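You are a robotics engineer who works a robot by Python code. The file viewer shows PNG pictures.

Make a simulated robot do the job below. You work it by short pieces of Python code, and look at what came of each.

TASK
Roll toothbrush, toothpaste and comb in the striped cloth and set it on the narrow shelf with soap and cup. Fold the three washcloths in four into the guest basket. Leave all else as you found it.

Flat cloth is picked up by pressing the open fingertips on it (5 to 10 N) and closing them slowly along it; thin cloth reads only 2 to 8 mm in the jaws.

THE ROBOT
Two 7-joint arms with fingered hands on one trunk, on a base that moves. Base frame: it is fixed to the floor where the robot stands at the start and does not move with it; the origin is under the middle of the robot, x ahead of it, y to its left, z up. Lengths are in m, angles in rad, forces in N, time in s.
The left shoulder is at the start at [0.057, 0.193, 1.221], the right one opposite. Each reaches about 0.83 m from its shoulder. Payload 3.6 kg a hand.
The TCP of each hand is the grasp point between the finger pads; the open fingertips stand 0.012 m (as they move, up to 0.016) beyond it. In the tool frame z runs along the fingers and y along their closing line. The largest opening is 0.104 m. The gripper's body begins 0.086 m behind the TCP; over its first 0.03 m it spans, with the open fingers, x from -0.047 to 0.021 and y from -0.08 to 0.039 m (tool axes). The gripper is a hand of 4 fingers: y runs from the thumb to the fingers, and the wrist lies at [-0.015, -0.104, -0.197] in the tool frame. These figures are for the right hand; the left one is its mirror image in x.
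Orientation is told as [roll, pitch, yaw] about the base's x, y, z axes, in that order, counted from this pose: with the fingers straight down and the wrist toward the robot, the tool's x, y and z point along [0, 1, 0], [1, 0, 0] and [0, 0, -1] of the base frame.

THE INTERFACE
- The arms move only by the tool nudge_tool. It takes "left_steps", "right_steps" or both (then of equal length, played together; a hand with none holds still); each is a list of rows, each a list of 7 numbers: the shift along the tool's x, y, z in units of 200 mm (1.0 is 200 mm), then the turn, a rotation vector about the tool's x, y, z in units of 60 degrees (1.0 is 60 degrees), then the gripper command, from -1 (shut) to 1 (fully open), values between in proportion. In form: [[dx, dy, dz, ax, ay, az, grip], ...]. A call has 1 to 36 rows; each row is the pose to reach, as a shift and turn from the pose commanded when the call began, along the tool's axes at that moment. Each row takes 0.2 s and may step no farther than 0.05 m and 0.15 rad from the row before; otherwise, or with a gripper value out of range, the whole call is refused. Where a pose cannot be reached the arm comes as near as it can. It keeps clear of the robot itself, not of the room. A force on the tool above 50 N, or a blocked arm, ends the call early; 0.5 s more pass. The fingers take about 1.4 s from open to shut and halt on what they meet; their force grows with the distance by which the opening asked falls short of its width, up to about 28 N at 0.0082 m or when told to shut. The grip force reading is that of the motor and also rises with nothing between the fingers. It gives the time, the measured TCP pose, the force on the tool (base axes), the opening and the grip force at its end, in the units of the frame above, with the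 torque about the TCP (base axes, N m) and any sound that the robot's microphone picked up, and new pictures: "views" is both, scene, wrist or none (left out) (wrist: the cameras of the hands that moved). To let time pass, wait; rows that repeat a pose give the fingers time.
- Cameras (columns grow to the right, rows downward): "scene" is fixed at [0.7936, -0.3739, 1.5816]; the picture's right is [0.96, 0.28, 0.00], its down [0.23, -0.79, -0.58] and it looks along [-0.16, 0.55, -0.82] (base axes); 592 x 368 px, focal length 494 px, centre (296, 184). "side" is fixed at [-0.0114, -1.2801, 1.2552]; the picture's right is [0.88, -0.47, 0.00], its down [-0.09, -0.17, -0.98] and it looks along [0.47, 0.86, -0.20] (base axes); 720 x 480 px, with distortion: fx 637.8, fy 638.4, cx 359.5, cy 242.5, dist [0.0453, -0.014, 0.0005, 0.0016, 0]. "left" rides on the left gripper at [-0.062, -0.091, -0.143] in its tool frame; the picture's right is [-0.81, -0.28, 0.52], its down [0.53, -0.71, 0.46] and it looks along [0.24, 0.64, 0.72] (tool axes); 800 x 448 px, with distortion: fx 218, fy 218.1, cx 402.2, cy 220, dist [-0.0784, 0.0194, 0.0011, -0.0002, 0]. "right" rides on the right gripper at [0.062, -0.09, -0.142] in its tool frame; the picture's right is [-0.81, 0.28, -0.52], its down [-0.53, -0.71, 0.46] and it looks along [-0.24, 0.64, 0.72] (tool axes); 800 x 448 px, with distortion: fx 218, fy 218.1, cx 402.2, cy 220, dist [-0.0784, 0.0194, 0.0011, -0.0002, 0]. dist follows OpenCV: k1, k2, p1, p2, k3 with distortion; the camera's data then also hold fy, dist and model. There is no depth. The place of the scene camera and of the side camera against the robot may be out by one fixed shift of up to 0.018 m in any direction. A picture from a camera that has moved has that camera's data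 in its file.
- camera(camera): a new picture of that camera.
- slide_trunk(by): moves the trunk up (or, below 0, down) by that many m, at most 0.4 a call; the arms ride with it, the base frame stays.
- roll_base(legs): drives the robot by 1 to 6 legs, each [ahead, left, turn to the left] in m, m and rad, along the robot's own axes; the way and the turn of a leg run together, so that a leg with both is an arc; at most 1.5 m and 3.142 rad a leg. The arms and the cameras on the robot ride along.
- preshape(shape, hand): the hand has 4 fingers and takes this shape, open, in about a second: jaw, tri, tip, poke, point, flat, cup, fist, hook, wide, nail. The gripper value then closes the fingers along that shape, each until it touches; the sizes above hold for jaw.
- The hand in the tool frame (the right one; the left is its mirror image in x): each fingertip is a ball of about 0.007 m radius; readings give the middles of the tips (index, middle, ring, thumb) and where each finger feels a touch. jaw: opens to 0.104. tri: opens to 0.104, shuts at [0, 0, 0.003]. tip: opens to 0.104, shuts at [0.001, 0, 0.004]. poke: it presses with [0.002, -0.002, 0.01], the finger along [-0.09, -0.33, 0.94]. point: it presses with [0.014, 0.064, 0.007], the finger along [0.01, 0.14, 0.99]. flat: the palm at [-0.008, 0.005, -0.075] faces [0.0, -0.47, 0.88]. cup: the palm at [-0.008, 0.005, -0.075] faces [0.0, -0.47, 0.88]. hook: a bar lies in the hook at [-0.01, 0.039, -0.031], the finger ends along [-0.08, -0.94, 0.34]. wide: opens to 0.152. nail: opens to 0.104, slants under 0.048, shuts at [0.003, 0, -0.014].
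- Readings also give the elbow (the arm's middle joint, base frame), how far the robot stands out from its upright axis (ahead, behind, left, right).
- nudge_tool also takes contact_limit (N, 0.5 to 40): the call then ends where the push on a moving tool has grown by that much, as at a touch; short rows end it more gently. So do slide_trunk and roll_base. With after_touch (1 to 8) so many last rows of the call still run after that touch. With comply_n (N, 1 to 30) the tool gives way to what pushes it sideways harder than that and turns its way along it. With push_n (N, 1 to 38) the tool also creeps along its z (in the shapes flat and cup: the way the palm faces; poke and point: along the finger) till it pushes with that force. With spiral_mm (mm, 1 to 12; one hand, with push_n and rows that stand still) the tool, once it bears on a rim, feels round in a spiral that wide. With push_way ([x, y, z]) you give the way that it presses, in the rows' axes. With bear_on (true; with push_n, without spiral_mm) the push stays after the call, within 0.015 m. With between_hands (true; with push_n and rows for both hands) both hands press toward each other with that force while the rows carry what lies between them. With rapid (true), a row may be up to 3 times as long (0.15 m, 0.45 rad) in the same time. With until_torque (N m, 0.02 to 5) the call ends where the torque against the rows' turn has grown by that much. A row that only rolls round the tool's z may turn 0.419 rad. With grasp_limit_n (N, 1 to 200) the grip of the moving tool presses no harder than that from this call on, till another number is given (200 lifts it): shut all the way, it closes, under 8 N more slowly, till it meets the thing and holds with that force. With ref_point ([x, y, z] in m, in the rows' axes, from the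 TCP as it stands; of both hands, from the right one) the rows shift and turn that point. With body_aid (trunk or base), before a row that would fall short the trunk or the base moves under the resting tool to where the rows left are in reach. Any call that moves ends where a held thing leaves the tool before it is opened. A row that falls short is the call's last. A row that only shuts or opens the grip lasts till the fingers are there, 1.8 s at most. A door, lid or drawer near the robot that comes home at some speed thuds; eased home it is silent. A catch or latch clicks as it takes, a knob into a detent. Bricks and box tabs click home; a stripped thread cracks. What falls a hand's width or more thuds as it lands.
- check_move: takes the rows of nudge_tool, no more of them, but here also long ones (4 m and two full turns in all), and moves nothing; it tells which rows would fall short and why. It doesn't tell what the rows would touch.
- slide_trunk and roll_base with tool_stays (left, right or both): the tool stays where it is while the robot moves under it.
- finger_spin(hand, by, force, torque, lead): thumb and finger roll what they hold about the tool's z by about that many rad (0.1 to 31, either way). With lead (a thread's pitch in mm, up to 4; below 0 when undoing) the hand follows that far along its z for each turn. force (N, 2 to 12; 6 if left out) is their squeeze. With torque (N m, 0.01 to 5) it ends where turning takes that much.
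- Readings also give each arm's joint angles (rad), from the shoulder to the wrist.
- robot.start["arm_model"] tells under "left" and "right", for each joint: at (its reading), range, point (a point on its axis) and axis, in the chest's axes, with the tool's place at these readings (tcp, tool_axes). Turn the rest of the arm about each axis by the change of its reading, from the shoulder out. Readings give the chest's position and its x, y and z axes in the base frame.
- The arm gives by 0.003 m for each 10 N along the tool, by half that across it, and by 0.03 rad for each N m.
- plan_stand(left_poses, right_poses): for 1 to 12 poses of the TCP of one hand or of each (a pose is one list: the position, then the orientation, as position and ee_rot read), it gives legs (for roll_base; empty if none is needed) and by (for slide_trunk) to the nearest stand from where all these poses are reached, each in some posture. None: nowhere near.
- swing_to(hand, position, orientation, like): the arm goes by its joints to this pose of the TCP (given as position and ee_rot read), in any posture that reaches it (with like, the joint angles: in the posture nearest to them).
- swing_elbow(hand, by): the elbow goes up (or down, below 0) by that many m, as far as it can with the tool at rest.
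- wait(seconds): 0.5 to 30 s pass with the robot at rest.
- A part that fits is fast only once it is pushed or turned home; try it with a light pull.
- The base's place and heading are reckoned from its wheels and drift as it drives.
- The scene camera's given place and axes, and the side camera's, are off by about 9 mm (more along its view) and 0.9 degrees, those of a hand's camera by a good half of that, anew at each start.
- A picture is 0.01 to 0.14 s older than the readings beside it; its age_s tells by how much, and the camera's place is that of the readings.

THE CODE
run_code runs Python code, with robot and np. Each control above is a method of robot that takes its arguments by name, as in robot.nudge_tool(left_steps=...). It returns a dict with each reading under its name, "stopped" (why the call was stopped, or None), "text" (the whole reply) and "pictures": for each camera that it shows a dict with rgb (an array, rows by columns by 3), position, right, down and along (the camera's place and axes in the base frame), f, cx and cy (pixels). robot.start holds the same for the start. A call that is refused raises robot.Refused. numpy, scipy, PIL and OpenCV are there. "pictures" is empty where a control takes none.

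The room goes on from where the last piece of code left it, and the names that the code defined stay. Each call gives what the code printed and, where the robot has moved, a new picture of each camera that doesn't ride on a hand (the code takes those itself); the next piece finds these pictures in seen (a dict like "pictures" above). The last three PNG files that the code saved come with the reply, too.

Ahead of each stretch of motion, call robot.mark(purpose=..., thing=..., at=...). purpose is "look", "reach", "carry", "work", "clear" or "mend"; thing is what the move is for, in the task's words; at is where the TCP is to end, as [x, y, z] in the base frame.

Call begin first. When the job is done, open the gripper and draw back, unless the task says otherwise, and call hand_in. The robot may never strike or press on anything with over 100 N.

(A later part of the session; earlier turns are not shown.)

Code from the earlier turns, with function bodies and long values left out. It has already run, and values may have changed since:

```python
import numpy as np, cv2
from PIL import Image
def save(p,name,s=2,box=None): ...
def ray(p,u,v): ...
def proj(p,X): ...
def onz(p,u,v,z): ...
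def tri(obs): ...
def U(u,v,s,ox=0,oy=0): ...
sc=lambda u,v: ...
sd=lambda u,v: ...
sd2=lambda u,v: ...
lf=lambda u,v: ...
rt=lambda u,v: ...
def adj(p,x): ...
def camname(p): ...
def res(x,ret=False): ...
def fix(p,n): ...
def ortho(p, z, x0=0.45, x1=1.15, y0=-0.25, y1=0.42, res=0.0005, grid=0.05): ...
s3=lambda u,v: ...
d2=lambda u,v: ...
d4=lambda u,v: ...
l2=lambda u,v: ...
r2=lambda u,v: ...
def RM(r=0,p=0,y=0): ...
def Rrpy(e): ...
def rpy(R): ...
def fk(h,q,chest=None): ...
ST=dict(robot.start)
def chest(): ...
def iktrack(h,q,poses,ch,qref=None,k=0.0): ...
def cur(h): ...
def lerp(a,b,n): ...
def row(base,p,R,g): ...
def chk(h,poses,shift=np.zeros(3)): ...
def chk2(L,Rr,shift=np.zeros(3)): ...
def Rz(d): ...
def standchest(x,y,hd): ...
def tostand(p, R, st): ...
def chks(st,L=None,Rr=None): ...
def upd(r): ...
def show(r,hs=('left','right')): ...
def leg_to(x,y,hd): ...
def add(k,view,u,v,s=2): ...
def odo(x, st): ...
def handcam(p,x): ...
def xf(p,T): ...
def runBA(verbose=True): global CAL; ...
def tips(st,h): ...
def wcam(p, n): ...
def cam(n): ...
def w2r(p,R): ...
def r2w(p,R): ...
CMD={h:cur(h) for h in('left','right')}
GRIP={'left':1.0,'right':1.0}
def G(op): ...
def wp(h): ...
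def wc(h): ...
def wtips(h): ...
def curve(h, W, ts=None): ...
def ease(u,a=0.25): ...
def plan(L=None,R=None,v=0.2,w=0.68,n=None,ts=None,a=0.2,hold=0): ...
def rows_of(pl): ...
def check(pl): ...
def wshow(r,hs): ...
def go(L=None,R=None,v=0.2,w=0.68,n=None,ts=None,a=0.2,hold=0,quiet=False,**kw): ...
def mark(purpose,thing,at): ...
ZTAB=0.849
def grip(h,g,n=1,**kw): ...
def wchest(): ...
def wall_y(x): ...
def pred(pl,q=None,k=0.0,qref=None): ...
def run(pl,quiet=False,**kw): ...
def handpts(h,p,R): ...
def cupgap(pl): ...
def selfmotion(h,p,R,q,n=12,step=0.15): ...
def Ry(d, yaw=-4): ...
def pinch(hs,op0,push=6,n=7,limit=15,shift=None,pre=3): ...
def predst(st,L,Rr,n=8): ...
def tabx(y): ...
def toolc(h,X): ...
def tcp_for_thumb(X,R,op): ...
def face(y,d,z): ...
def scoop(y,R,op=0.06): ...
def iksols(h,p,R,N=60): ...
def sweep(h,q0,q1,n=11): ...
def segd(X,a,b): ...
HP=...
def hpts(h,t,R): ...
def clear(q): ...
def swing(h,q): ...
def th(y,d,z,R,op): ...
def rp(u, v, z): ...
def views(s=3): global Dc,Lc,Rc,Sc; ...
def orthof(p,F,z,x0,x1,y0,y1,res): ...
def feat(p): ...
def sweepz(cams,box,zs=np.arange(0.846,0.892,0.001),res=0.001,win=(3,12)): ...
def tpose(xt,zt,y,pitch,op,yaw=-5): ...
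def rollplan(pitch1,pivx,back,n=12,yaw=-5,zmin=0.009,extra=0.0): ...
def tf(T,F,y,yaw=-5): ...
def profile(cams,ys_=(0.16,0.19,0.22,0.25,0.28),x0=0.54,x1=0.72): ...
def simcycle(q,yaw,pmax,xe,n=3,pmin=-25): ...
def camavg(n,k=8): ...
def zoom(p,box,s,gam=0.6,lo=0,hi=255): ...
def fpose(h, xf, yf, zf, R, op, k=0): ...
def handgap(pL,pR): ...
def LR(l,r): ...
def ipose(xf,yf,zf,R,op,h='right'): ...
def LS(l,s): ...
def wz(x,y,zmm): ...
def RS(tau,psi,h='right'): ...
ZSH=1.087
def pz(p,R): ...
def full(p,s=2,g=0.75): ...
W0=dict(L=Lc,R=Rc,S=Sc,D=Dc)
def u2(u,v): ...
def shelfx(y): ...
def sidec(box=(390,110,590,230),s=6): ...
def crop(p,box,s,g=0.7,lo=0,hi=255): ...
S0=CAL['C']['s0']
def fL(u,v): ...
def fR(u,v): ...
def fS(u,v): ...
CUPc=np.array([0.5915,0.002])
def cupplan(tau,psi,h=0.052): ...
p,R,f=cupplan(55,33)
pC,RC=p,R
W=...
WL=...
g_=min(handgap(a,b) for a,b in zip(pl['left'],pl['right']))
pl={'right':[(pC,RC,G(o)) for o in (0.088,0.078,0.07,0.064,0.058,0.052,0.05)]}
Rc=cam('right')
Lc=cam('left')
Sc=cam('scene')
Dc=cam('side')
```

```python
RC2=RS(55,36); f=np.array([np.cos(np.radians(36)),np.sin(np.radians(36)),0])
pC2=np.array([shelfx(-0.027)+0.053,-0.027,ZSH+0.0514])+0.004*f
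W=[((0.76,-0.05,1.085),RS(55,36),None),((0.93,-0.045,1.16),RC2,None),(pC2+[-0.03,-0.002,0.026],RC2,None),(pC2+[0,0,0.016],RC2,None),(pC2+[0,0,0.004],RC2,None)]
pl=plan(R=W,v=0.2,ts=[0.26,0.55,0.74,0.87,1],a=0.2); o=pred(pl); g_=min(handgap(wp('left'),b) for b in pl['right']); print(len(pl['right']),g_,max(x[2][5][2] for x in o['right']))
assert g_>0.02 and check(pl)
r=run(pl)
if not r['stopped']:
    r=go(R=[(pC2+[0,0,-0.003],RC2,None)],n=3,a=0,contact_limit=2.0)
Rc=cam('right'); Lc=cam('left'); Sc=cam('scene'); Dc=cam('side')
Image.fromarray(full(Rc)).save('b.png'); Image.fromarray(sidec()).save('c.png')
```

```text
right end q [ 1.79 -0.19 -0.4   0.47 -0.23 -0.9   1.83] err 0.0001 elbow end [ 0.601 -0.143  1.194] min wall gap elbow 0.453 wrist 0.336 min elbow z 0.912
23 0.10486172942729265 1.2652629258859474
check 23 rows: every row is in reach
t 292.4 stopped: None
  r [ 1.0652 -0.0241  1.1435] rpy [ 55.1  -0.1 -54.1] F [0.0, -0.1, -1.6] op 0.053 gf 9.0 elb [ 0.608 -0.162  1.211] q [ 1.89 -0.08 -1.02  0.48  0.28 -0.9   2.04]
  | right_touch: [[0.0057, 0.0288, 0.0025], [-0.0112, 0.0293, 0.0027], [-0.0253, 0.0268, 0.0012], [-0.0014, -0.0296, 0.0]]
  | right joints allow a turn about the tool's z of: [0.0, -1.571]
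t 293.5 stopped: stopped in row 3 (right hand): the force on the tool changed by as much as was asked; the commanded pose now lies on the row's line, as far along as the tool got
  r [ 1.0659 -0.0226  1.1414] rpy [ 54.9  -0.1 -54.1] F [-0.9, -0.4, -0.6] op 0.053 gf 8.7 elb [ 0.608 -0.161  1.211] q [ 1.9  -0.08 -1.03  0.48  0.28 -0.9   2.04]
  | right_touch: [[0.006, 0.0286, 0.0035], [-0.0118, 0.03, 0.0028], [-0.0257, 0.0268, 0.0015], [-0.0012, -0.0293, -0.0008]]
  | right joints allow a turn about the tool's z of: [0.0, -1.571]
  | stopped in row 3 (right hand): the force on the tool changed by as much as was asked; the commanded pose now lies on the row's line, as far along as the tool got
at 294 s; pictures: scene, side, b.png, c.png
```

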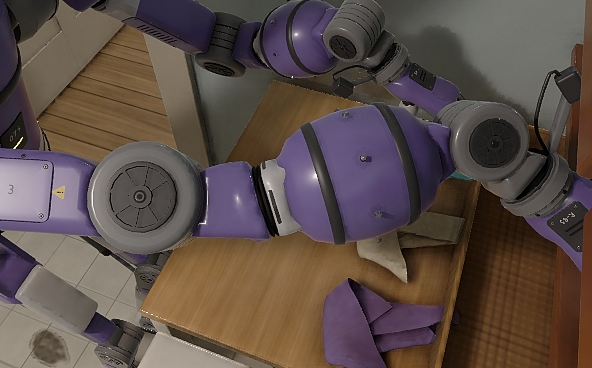

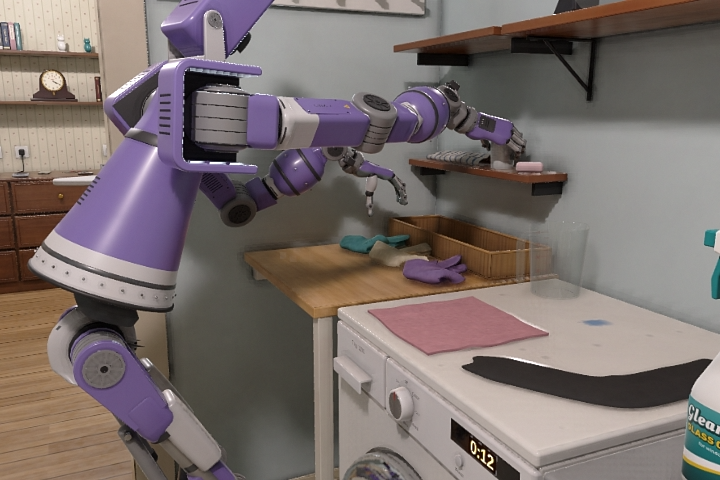

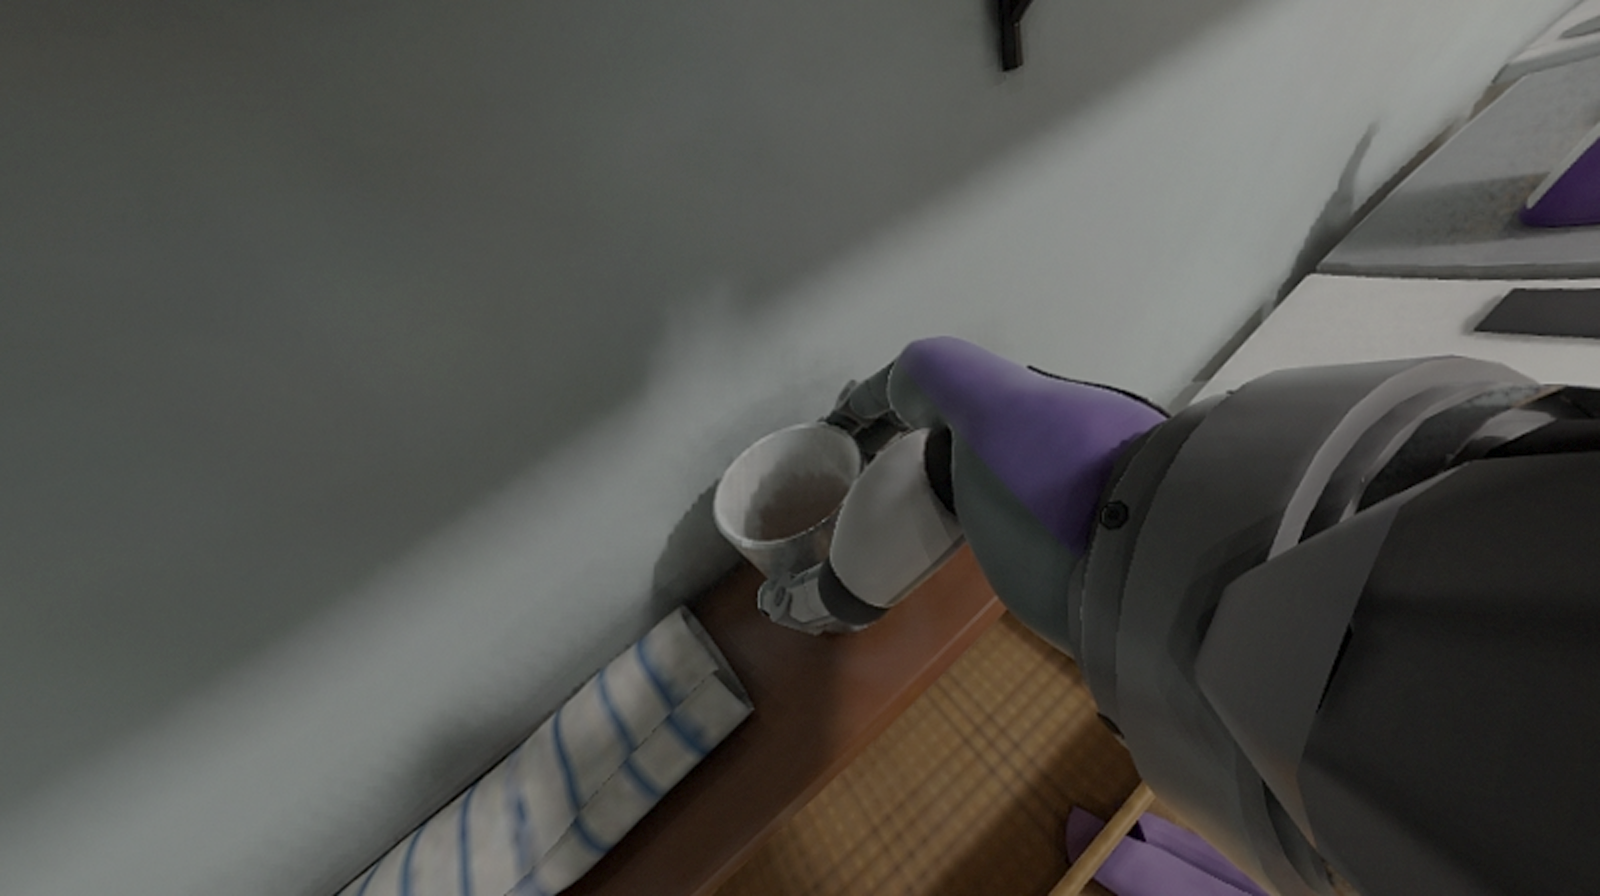

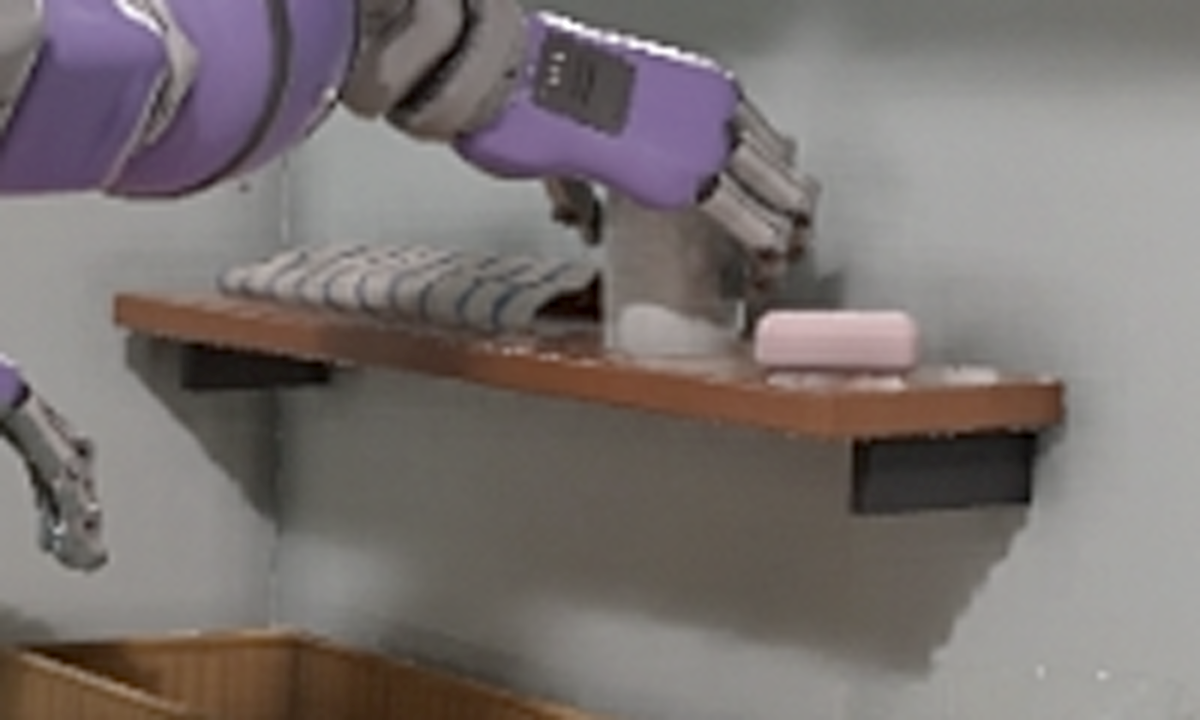

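```python
p0=wc('right')[0]+[0,0,-0.0005]
r=run({'right':[(p0-0.003*f*s,RC2,G(o)) for o,s in ((0.058,0),(0.066,0),(0.075,0.5),(0.083,1))]})
mark('clear','cup',(0.87,-0.04,0.99))
W=[(p0-0.03*f+[0,0,0.01],RC2,G(0.09)),(p0-0.07*f+[-0.012,0,0.02],RC2,G(0.095)),((0.915,-0.07,1.11),RM(38,-14,-22),None),((0.87,-0.045,0.99),RM(18,-12,14),G(0.08))]
pl=plan(R=W,v=0.22,ts=[0.14,0.3,0.6,1],a=0.2); o=pred(pl); g_=min(handgap(wp('left'),b) for b in pl['right']); print(len(pl['right']),g_)
assert g_>0.02
r=run(pl)
Rc=cam('right'); Lc=cam('left'); Sc=cam('scene'); Dc=cam('side'); W2=dict(L=Lc,R=Rc,S=Sc,D=Dc)
Image.fromarray(full(Rc)).save('b.png'); Image.fromarray(sidec((330,110,590,300),5)).save('c.png')
```

```text
t 295.4 stopped: None
  r [ 1.0634 -0.0264  1.1407] rpy [ 54.9  -0.1 -54.1] F [0.0, 0.5, 0.7] op 0.0824 gf 0.0 elb [ 0.608 -0.174  1.208] q [ 1.9  -0.03 -1.14  0.55  0.36 -0.92  2.09]
  | right joints allow a turn about the tool's z of: [0.175, -1.571]
right end q [ 1.75  0.63 -1.46  1.58  0.89 -0.75  1.05] err 0.0002 elbow end [ 0.57  -0.377  1.161] min wall gap elbow 0.487 wrist 0.340 min elbow z 1.161
27 0.13435992178424486
t 301.3 stopped: None
  r [ 0.8691 -0.0454  0.9898] rpy [ 18.2 -12.   14. ] F [-0.4, -0.5, -0.6] op 0.0808 gf 0.1 elb [ 0.567 -0.373  1.155] q [ 1.72  0.63 -1.43  1.58  0.89 -0.75  1.02]
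  | right joints allow a turn about the tool's z of: [2.094, -0.349]
at 301 s; pictures: scene, side, b.png, c.png
```

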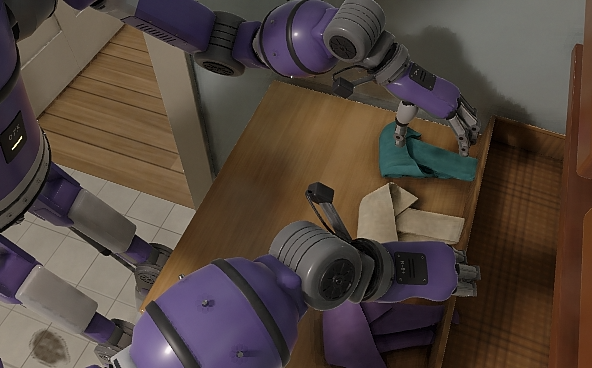

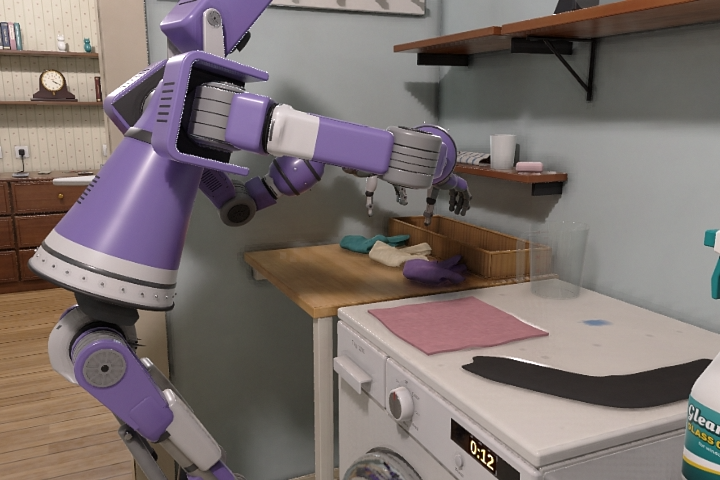

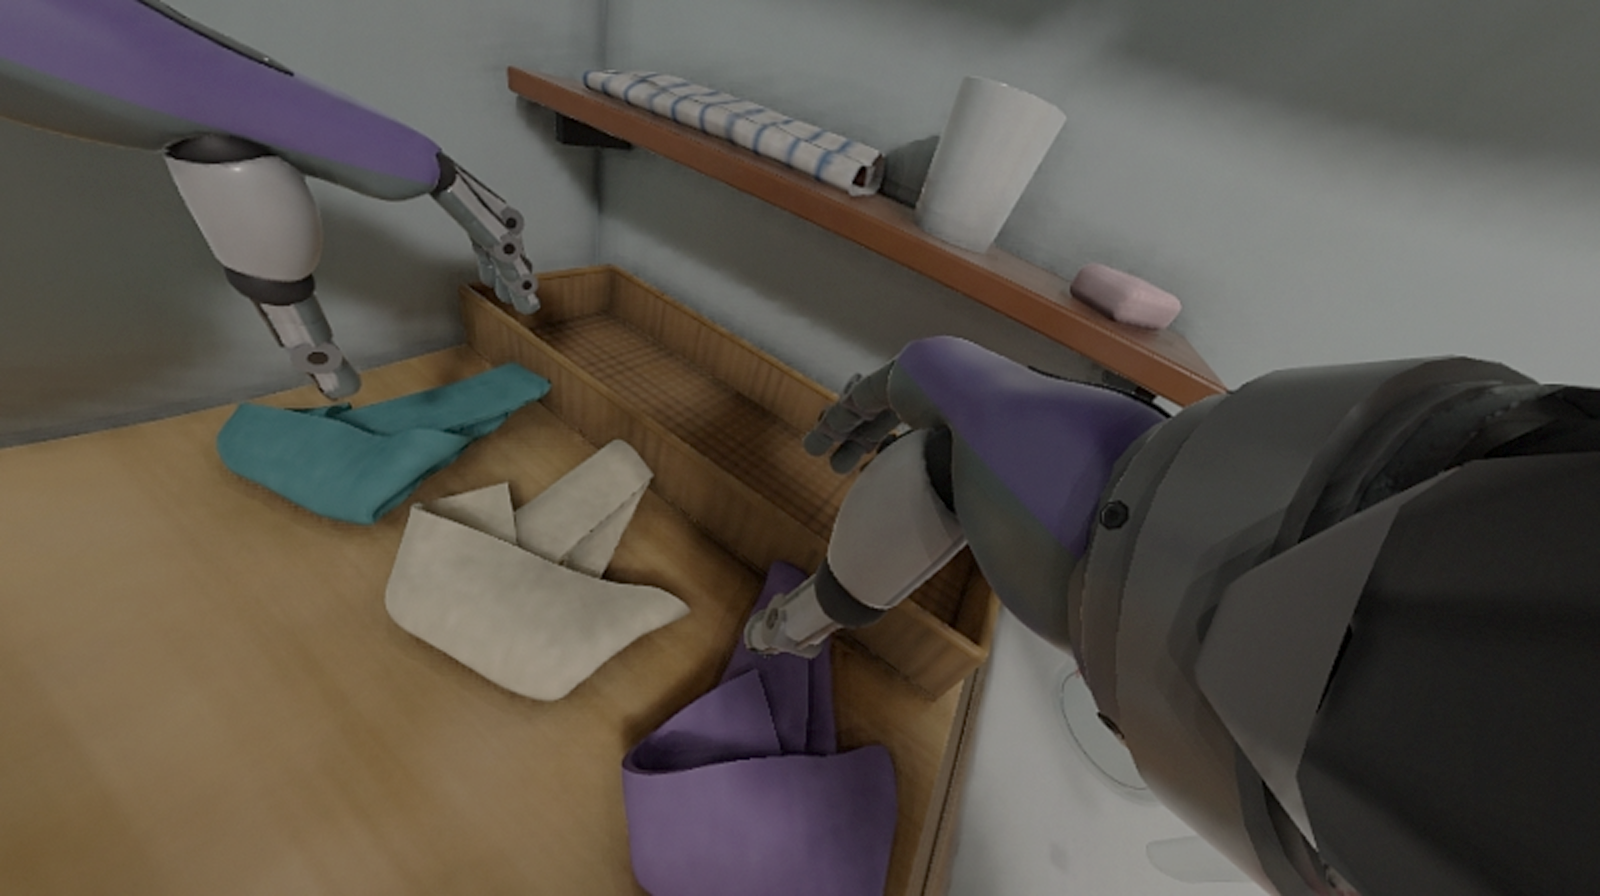

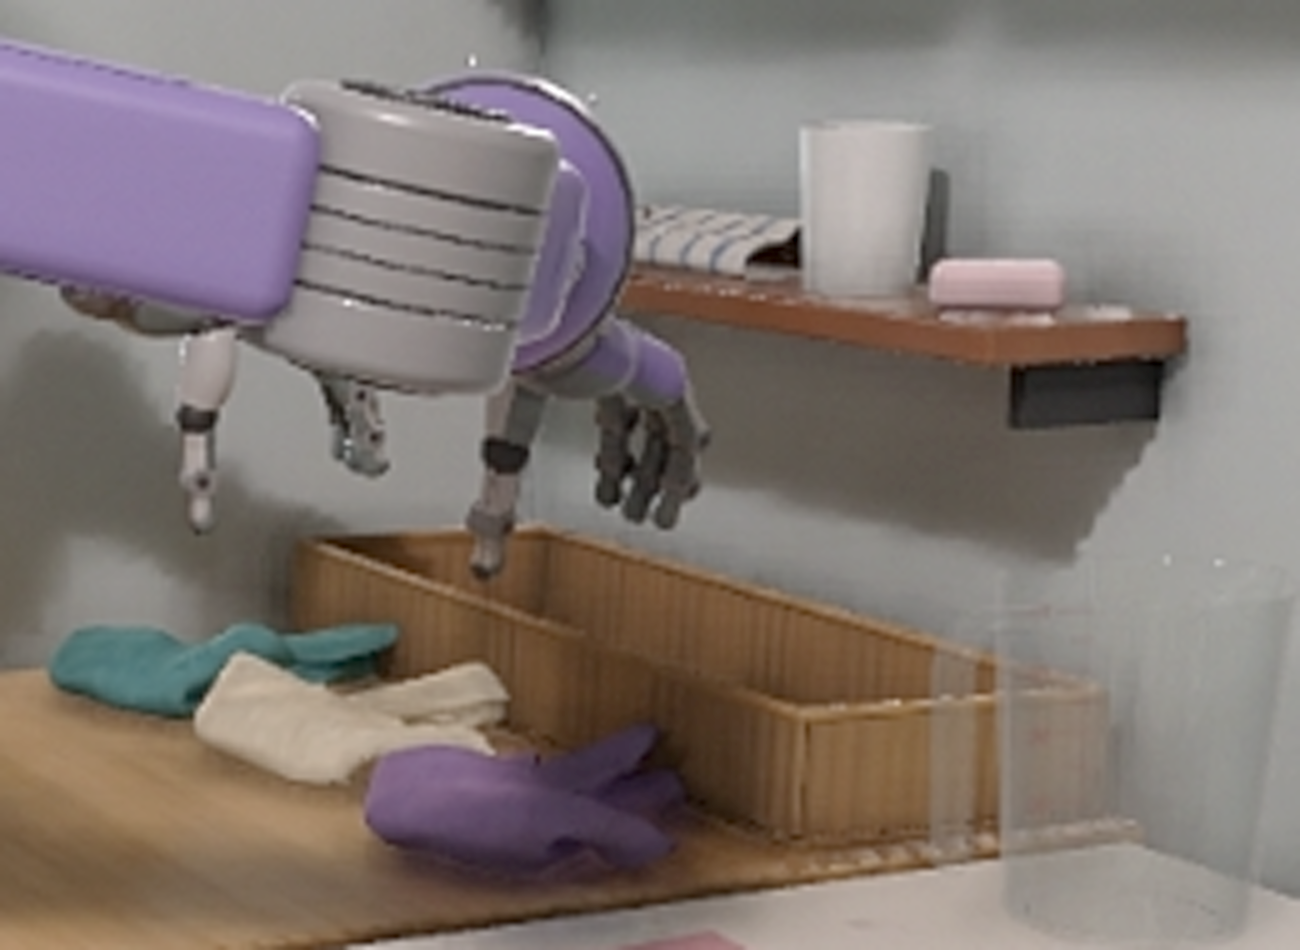

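```python
Lc=camavg('left',3); Rc=camavg('right',3); W2['L']=Lc; W2['R']=Rc
A=crop(Lc,(450,195,690,390),6,1.0,20,220); B=crop(Rc,(170,205,370,365),7,1.0,10,170)
Image.fromarray(A).save('a.png'); Image.fromarray(B).save('b.png')
```

```text
at 301 s; pictures: a.png, b.png
```

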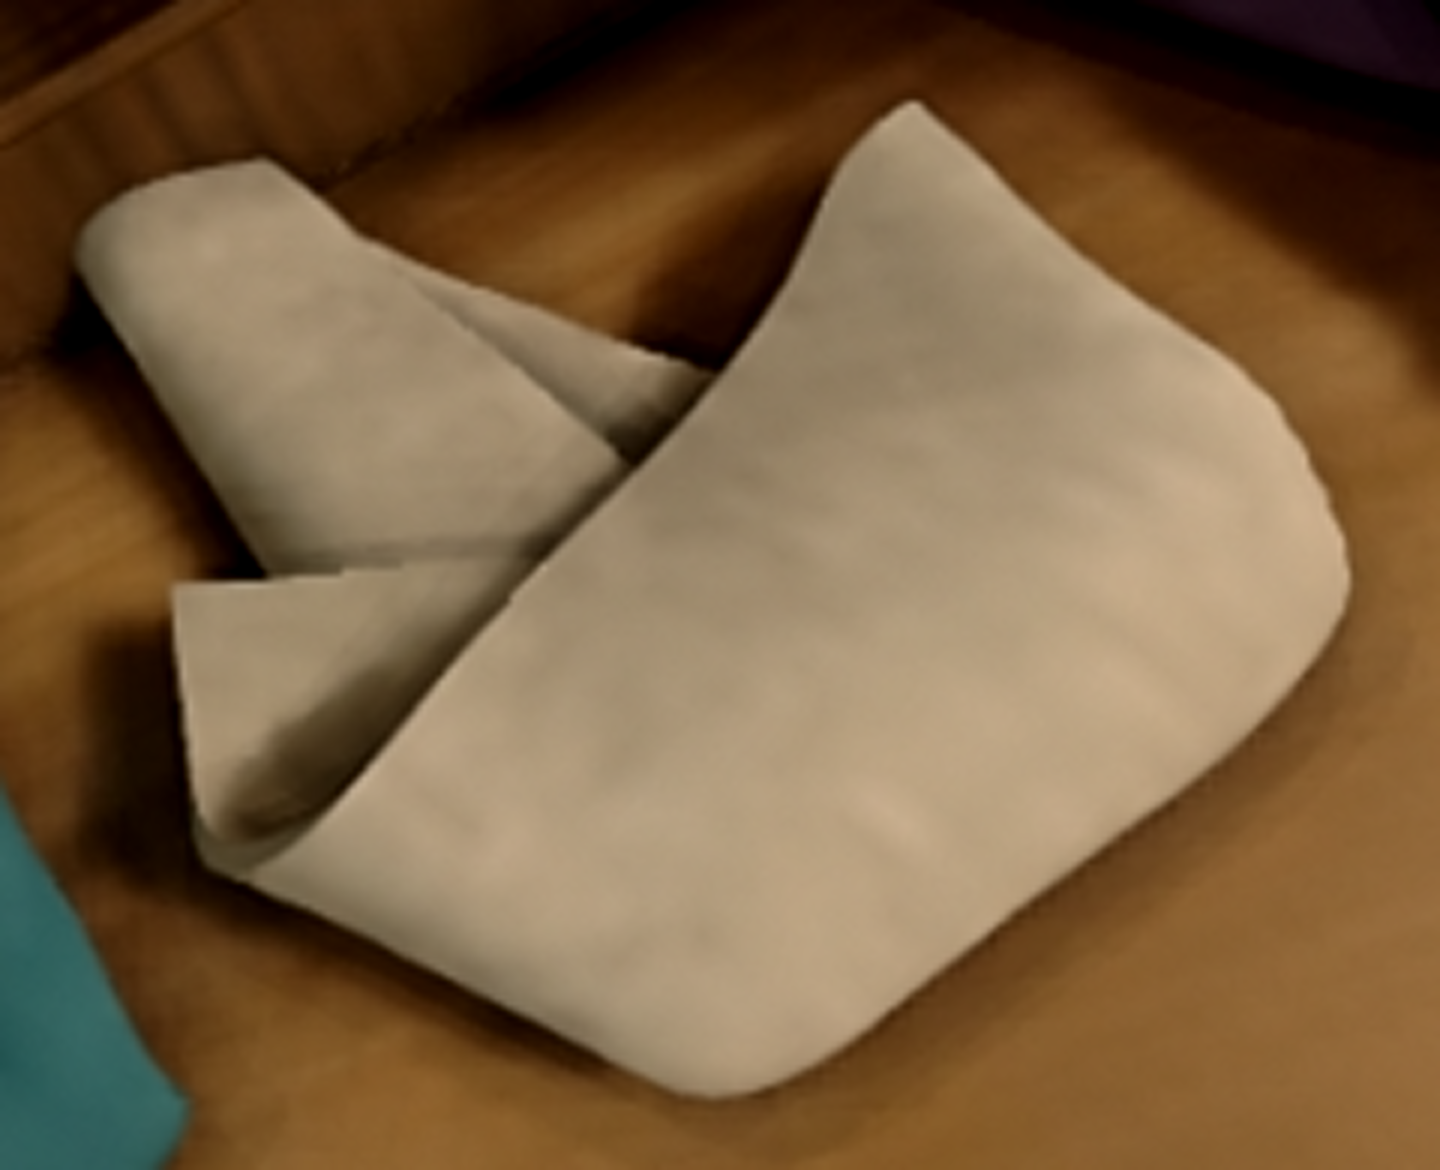

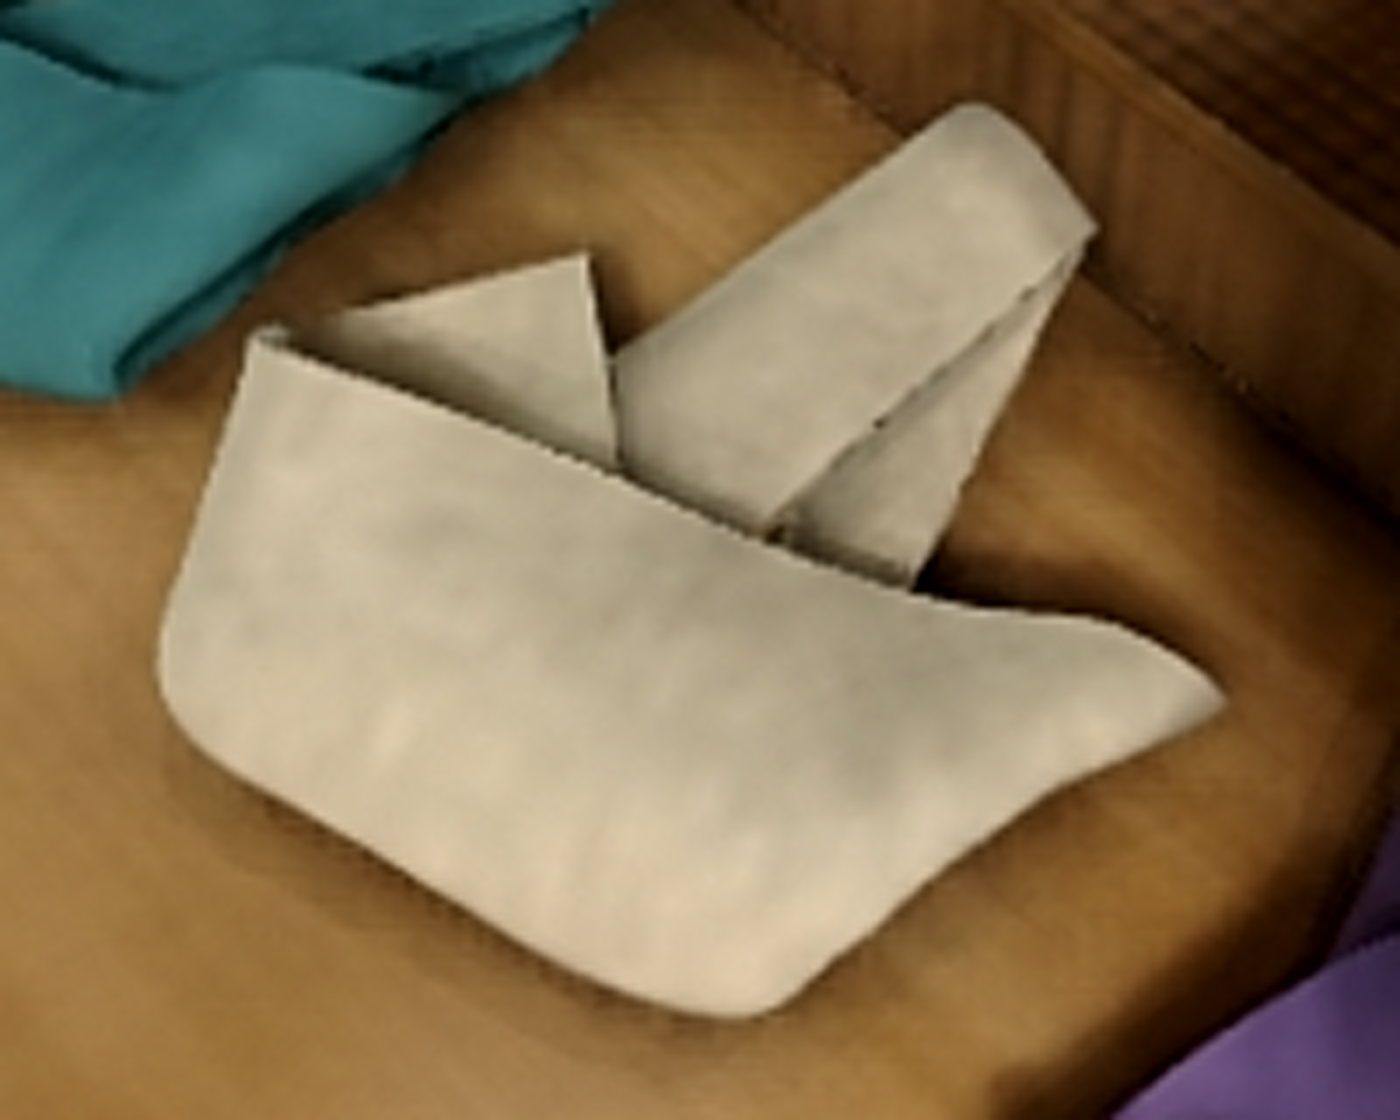

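```python
def PV(p,pts,s,ox,oy): return (p,np.array([U(u,v,s,ox,oy) for u,v in pts]))
def dpoly(uv,P):
    a=P[:-1]; b=P[1:]; d=b-a; t=np.clip(((uv[:,None]-a)*d).sum(2)/(d*d).sum(1),0,1); return np.linalg.norm(uv[:,None]-(a+t[...,None]*d),axis=2).min(1)
def curve3(A,others,zs=np.arange(0.0,0.06,0.0005)):
    out=[]
    for uv in A[1]:
        X=np.array([onz(A[0],*uv,ZTAB+z) for z in zs]); e=0
        for p,P in others: e=e+(dpoly(proj(p,X),P)*np.linalg.norm(X-p['position'],axis=1)/p['f']*1000)**2
        i=np.argmin(e); ok=zs[np.sqrt(e)<np.sqrt(e[i])+1]; out.append(X[i]); print((X[i]-[0,0,ZTAB]).round(3),'err mm %.1f'%np.sqrt(e[i]/len(others)),'z range',ok.min().round(3),ok.max().round(3))
    return np.array(out)
l=lambda u,v:(Lc,*U(u,v,6,450,195)); r_=lambda u,v:(Rc,*U(u,v,7,170,205))
for n,v in (('R',[l(912,100),r_(1228,703),fR(962,1076)]),('R2',[l(912,100),r_(1228,703)]),('L',[l(172,584),r_(586,254),fR(640,1178),fL(358,472)]),('tailR',[l(262,157),r_(1098,230)])):
    P,e=tri(v); print(n,(P-[0,0,ZTAB]).round(4),e)
hemR=PV(Rc,[(1228,703),(1190,665),(1150,638),(1100,618),(1000,608),(915,592),(770,540),(620,475),(450,410),(270,340)],7,170,205)
hemL=PV(Lc,[(912,100),(880,122),(845,157),(820,210),(780,295),(720,370),(630,468),(510,600),(400,725),(310,828),(240,878)],6,450,195)
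hemS=PV(S0,[(519,914),(522,860),(519,815),(497,750),(484,680),(476,580),(462,500),(452,430)],5,300,100)
hem0=PV(W0['L'],[(672,266),(652,268),(632,295),(610,340),(575,380),(535,422),(490,465),(430,525),(380,585)],3.5,340,200)
print('hem'); _=curve3(hemR,[hemL,hemS,hem0])
sdR=PV(Rc,[(1228,703),(1140,750),(1060,788),(950,865),(870,935),(790,1003)],7,170,205); sdL=PV(Lc,[(912,100),(990,170),(1060,240),(1150,305),(1240,368),(1310,460),(1350,570)],6,450,195); sdS=PV(S0,[(519,914),(470,875),(420,832),(370,800),(330,782),(290,770)],5,300,100)
print('side R'); _=curve3(sdR,[sdL,sdS])
eR=PV(Rc,[(586,254),(500,275),(420,295),(340,313)],7,170,205); eL=PV(Lc,[(172,584),(180,680),(188,760),(200,820),(230,845)],6,450,195)
print('ear hem'); _=curve3(eR,[eL])
eR=PV(Rc,[(586,254),(598,320),(610,390),(620,465)],7,170,205); eL=PV(Lc,[(172,584),(270,578),(400,563),(530,555)],6,450,195); eS=PV(S0,[(591,494),(540,538),(478,580)],5,300,100)
print('ear side'); _=curve3(eR,[eL,eS]); print(HP)
```

```text
R [ 0.8724 -0.0012  0.0141] [1.5, 1.5, 1.3]
R2 [ 8.716e-01 -3.000e-04  1.620e-02] [1.1, 1.1]
L [0.8631 0.152  0.0268] [0.2, 1.2, 1.3, 0.0]
tailR [0.9368 0.0887 0.0255] [0.5, 0.5]
hem
[ 0.87  -0.001  0.016] err mm 4.2 z range 0.013 0.02
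[0.866 0.006 0.029] err mm 2.6 z range 0.026 0.032
[0.861 0.012 0.039] err mm 2.1 z range 0.034 0.041
[0.855 0.018 0.047] err mm 1.5 z range 0.04 0.05
[0.851 0.036 0.036] err mm 2.0 z range 0.031 0.041
[0.845 0.048 0.036] err mm 0.9 z range 0.032 0.04
[0.836 0.071 0.04 ] err mm 0.4 z range 0.036 0.044
[0.828 0.095 0.044] err mm 0.4 z range 0.04 0.048
[0.818 0.121 0.049] err mm 0.7 z range 0.044 0.054
[0.808 0.148 0.054] err mm 3.5 z range 0.046 0.06
side R
[ 0.87  -0.001  0.016] err mm 5.1 z range 0.013 0.019
[0.853 0.005 0.019] err mm 3.9 z range 0.016 0.022
[0.839 0.011 0.022] err mm 3.4 z range 0.02 0.024
[0.819 0.015 0.025] err mm 1.5 z range 0.023 0.026
[0.805 0.017 0.023] err mm 0.2 z range 0.022 0.024
[0.794 0.022 0.015] err mm 0.7 z range 0.014 0.016
ear hem
[0.862 0.152 0.028] err mm 0.1 z range 0.028 0.03
[0.848 0.158 0.029] err mm 0.0 z range 0.028 0.03
[0.837 0.162 0.029] err mm 0.0 z range 0.028 0.03
[0.825 0.166 0.032] err mm 0.0 z range 0.031 0.033
ear side
[0.862 0.152 0.029] err mm 2.4 z range 0.026 0.033
[0.854 0.138 0.027] err mm 1.2 z range 0.024 0.031
[0.844 0.12  0.03 ] err mm 1.2 z range 0.026 0.034
[0.834 0.105 0.032] err mm 0.5 z range 0.03 0.035
[[ 0.     0.04   0.005]
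 [-0.028  0.04   0.   ]
 [ 0.    -0.04   0.005]
 [ 0.     0.05  -0.035]
 [ 0.    -0.055 -0.05 ]
 [-0.012  0.    -0.085]
 [-0.012 -0.06  -0.13 ]
 [ 0.062 -0.091 -0.143]
 [-0.015 -0.104 -0.197]]
at 301 s; pictures: none, as the robot has not moved
```

```python
def tipI(h,x,y,z,R,D):
    op=max(0,D-0.0145); d=max(D,0.012)/2; tl=np.array([0.0012*(1 if h=='right' else -1),d,0.004]); return (np.array([x,y,ZTAB+z])-R@tl,R,G(op) if D>0.0145 else -1)
def tipT(h,x,y,z,R,D):
    op=max(0,D-0.0145); d=max(D,0.012)/2; tl=np.array([0,-d,0.003]); return (np.array([x,y,ZTAB+z])-R@tl,R,G(op) if D>0.0145 else -1)
def tipsof(h,P):
    p,R,g=P; d=((g+1)/2*0.104+0.0145)/2; return (p+R@[0,d,0.004]-[0,0,ZTAB]).round(3),(p+R@[0,-d,0.003]-[0,0,ZTAB]).round(3)
WR1=[tipI('right',0.882,0.012,0.06,RM(14,16,8),0.088),tipI('right',0.878,0.021,0.0105,RM(12,20,6),0.088)]
WL1=[tipT('left',0.832,0.180,0.065,RM(22,-22,-72),0.062),tipT('left',0.836,0.176,0.017,RM(25,-23,-78),0.06)]
pl=plan(L=WL1,R=WR1,ts=[0.75,1],v=0.15,a=0.25); o=pred(pl); print(len(pl['left']),min(handgap(a,b) for a,b in zip(pl['left'],pl['right']))); check(pl)
print(tipsof('right',WR1[-1]),tipsof('left',WL1[-1])); print(o['left'][-1][2].round(3))
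```

```text
left end q [ 0.98  0.51 -0.37  1.24  1.58 -1.02 -1.57] err 0.0001 elbow end [0.448 0.311 1.003] min wall gap elbow -0.015 wrist 0.007 min elbow z 1.003
right end q [ 1.71  0.17 -1.52  0.96  1.26 -1.09  0.87] err 0.0002 elbow end [ 0.601 -0.237  1.14 ] min wall gap elbow 0.548 wrist 0.346 min elbow z 1.140
19 0.07776117172921207
check 19 rows: every row is in reach
(array([0.878, 0.02 , 0.01 ]), array([0.796, 0.011, 0.041])) (array([0.848, 0.122, 0.04 ]), array([0.836, 0.176, 0.017]))
[[0.284 0.091 1.221]
 [0.281 0.159 1.221]
 [0.323 0.207 1.153]
 [0.448 0.311 1.003]
 [0.543 0.319 0.989]
 [0.737 0.3   1.01 ]
 [0.765 0.259 0.986]]
at 301 s; pictures: scene, side
```

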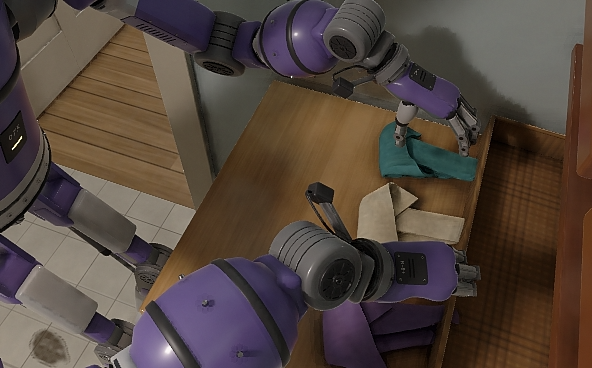

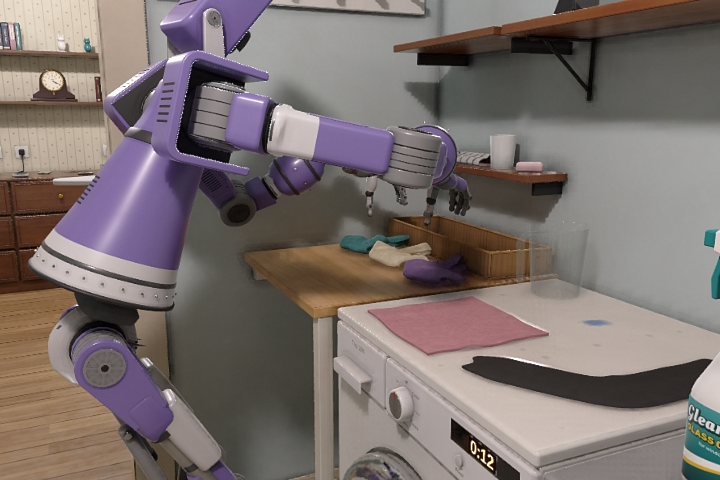

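```python
S=selfmotion('left',*wp('left'),ST['left_joint angles'],8,0.12)
WL1=[tipT('left',0.832,0.180,0.065,RM(10,-19,-62),0.062),tipT('left',0.836,0.177,0.017,RM(12,-20,-68),0.06)]
pl=plan(L=WL1,R=WR1,ts=[0.75,1],v=0.15,a=0.25)
for i,q,e in S:
    if e[2]<1.0 and e[1]>0.1:
        print(i,q,e); o=pred({'left':pl['left']},q=q); print('    ',o['left'][-1][2][3:6].round(3).tolist())
print(tipsof('left',WL1[-1]))
```

```text
1 [ 1.01  0.36 -0.25  1.72  0.35 -1.32  0.2 ] [0.467 0.271 0.995]
left end q [ 1.05  0.43 -0.29  1.17  1.38 -1.16 -1.31] err 0.0002 elbow end [0.471 0.29  1.008] min wall gap elbow 0.011 wrist 0.010 min elbow z 0.997
     [[0.471, 0.29, 1.008], [0.566, 0.301, 0.998], [0.759, 0.295, 1.028]]
2 [ 0.99  0.3  -0.19  1.72  0.32 -1.34  0.14] [0.468 0.254 0.988]
left end q [ 1.04  0.39 -0.23  1.17  1.33 -1.2  -1.32] err 0.0002 elbow end [0.471 0.281 1.004] min wall gap elbow 0.024 wrist 0.010 min elbow z 0.991
     [[0.471, 0.281, 1.004], [0.566, 0.294, 0.994], [0.759, 0.295, 1.028]]
3 [ 0.98  0.24 -0.12  1.72  0.28 -1.36  0.07] [0.469 0.237 0.983]
left end q [ 1.03  0.35 -0.16  1.17  1.27 -1.24 -1.33] err 0.0002 elbow end [0.472 0.271 0.999] min wall gap elbow 0.037 wrist 0.010 min elbow z 0.985
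     [[0.472, 0.271, 0.999], [0.567, 0.286, 0.99], [0.759, 0.295, 1.028]]
4 [ 0.98  0.17 -0.06  1.72  0.24 -1.38  0.  ] [0.471 0.219 0.979]
left end q [ 1.02  0.31 -0.09  1.17  1.21 -1.28 -1.35] err 0.0002 elbow end [0.474 0.261 0.996] min wall gap elbow 0.051 wrist 0.010 min elbow z 0.981
     [[0.474, 0.261, 0.996], [0.568, 0.278, 0.987], [0.759, 0.295, 1.028]]
5 [ 0.98  0.11 -0.    1.72  0.19 -1.39 -0.07] [0.472 0.201 0.976]
left end q [ 1.02  0.27 -0.02  1.17  1.14 -1.32 -1.37] err 0.0002 elbow end [0.476 0.25  0.993] min wall gap elbow 0.064 wrist 0.010 min elbow z 0.978
     [[0.476, 0.25, 0.993], [0.57, 0.269, 0.985], [0.759, 0.295, 1.028]]
6 [ 0.98  0.04  0.06  1.72  0.15 -1.4  -0.13] [0.474 0.183 0.975]
left end q [ 1.02  0.23  0.05  1.17  1.08 -1.36 -1.39] err 0.0002 elbow end [0.478 0.239 0.99 ] min wall gap elbow 0.077 wrist 0.010 min elbow z 0.977
     [[0.478, 0.239, 0.99], [0.572, 0.261, 0.983], [0.759, 0.295, 1.028]]
7 [ 0.98 -0.02  0.12  1.72  0.11 -1.41 -0.2 ] [0.477 0.165 0.976]
left end q [ 1.02  0.18  0.11  1.17  1.02 -1.4  -1.41] err 0.0002 elbow end [0.48  0.229 0.989] min wall gap elbow 0.089 wrist 0.010 min elbow z 0.977
     [[0.48, 0.229, 0.989], [0.574, 0.252, 0.982], [0.759, 0.295, 1.028]]
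8 [ 0.99 -0.08  0.18  1.72  0.06 -1.42 -0.27] [0.479 0.148 0.978]
left end q [ 1.03  0.14  0.18  1.17  0.96 -1.44 -1.44] err 0.0002 elbow end [0.483 0.217 0.989] min wall gap elbow 0.101 wrist 0.010 min elbow z 0.979
     [[0.483, 0.217, 0.989], [0.576, 0.243, 0.982], [0.759, 0.295, 1.028]]
(array([0.857, 0.124, 0.037]), array([0.836, 0.177, 0.017]))
at 301 s; pictures: none, as the robot has not moved
```

```python
mark('reach','cream washcloth corners',(0.845,0.15,0.876))
r=upd(robot.swing_elbow(hand='left',by=-0.024)); CMD['left']=cur('left'); wshow(r,['left'])
for h in('left','right'):
    r=upd(robot.preshape(shape='tip',hand=h)); GRIP[h]=1.0
WL1=[tipT('left',0.829,0.178,0.065,RM(12,-17,-56),0.062),tipT('left',0.829,0.178,0.017,RM(14,-19,-62),0.06)]
pl=plan(L=WL1,R=WR1,ts=[0.75,1],v=0.15,a=0.25); o=pred(pl); print(o['left'][-1][2][3:6].round(3).tolist(),tipsof('left',WL1[-1]))
E=o['left'][-1][2]; assert wall_y(E[5][0])-E[5][1]>0.082 and wall_y(E[4][0])-E[4][1]>0.085
r=run(pl)
def view2(bl=(280,120,620,400),br=(200,120,540,400),s=4.5,k=1):
    global Lc,Rc,Sc,Dc
    Lc=cam('left'); Rc=cam('right'); Sc=cam('scene'); Dc=cam('side')
    Image.fromarray(crop(Lc,bl,s,0.8)).save('a.png'); Image.fromarray(crop(Rc,br,s,0.7)).save('b.png')
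view2(); Image.fromarray(np.vstack([crop(Sc,(320,130,500,310),6),crop(Dc,(340,200,475,290),8)])).save('c.png')
print(wtips('left')[[0,3]].round(4),wtips('right')[[0,3]].round(4))
```

```text
t 302.2 stopped: None
  l [0.8571 0.1849 0.9785] rpy [ -0.1 -14.2  -3.9] F [0.2, 0.4, -0.3] op 0.0866 gf 0.0 elb [0.473 0.238 0.985] q [ 0.99  0.25 -0.13  1.72  0.29 -1.36  0.08]
left end q [ 0.94  0.38 -0.19  1.33  1.19 -1.12 -1.17] err 0.0001 elbow end [0.45  0.279 0.985] min wall gap elbow 0.036 wrist 0.026 min elbow z 0.984
right end q [ 1.71  0.17 -1.52  0.97  1.26 -1.09  0.87] err 0.0001 elbow end [ 0.601 -0.238  1.14 ] min wall gap elbow 0.548 wrist 0.346 min elbow z 1.140
[[0.45, 0.279, 0.985], [0.546, 0.288, 0.982], [0.736, 0.281, 1.029]] (array([0.856, 0.128, 0.036]), array([0.829, 0.178, 0.017]))
t 307.8 stopped: None
  l [0.8406 0.1535 0.88  ] rpy [ 14.3 -18.9 -62.2] F [-0.5, -0.9, -0.5] op 0.0445 gf 0.1 elb [0.451 0.277 0.981] q [ 0.94  0.38 -0.18  1.35  1.18 -1.13 -1.17]
  r [0.8378 0.0158 0.8792] rpy [12.1 20.   6.3] F [0.1, 0.6, 0.7] op 0.0759 gf 0.0 elb [ 0.603 -0.239  1.143] q [ 1.72  0.18 -1.54  0.98  1.27 -1.08  0.88]
  | left joints allow a turn about the tool's z of: [2.094, -1.571]
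  | right joints allow a turn about the tool's z of: [0.698, -0.873]
[[0.8554 0.128  0.8866]
 [0.8284 0.1788 0.8676]] [[0.8772 0.02   0.8613]
 [0.7958 0.0124 0.8918]]
at 308 s; pictures: scene, side, a.png, b.png, c.png
```

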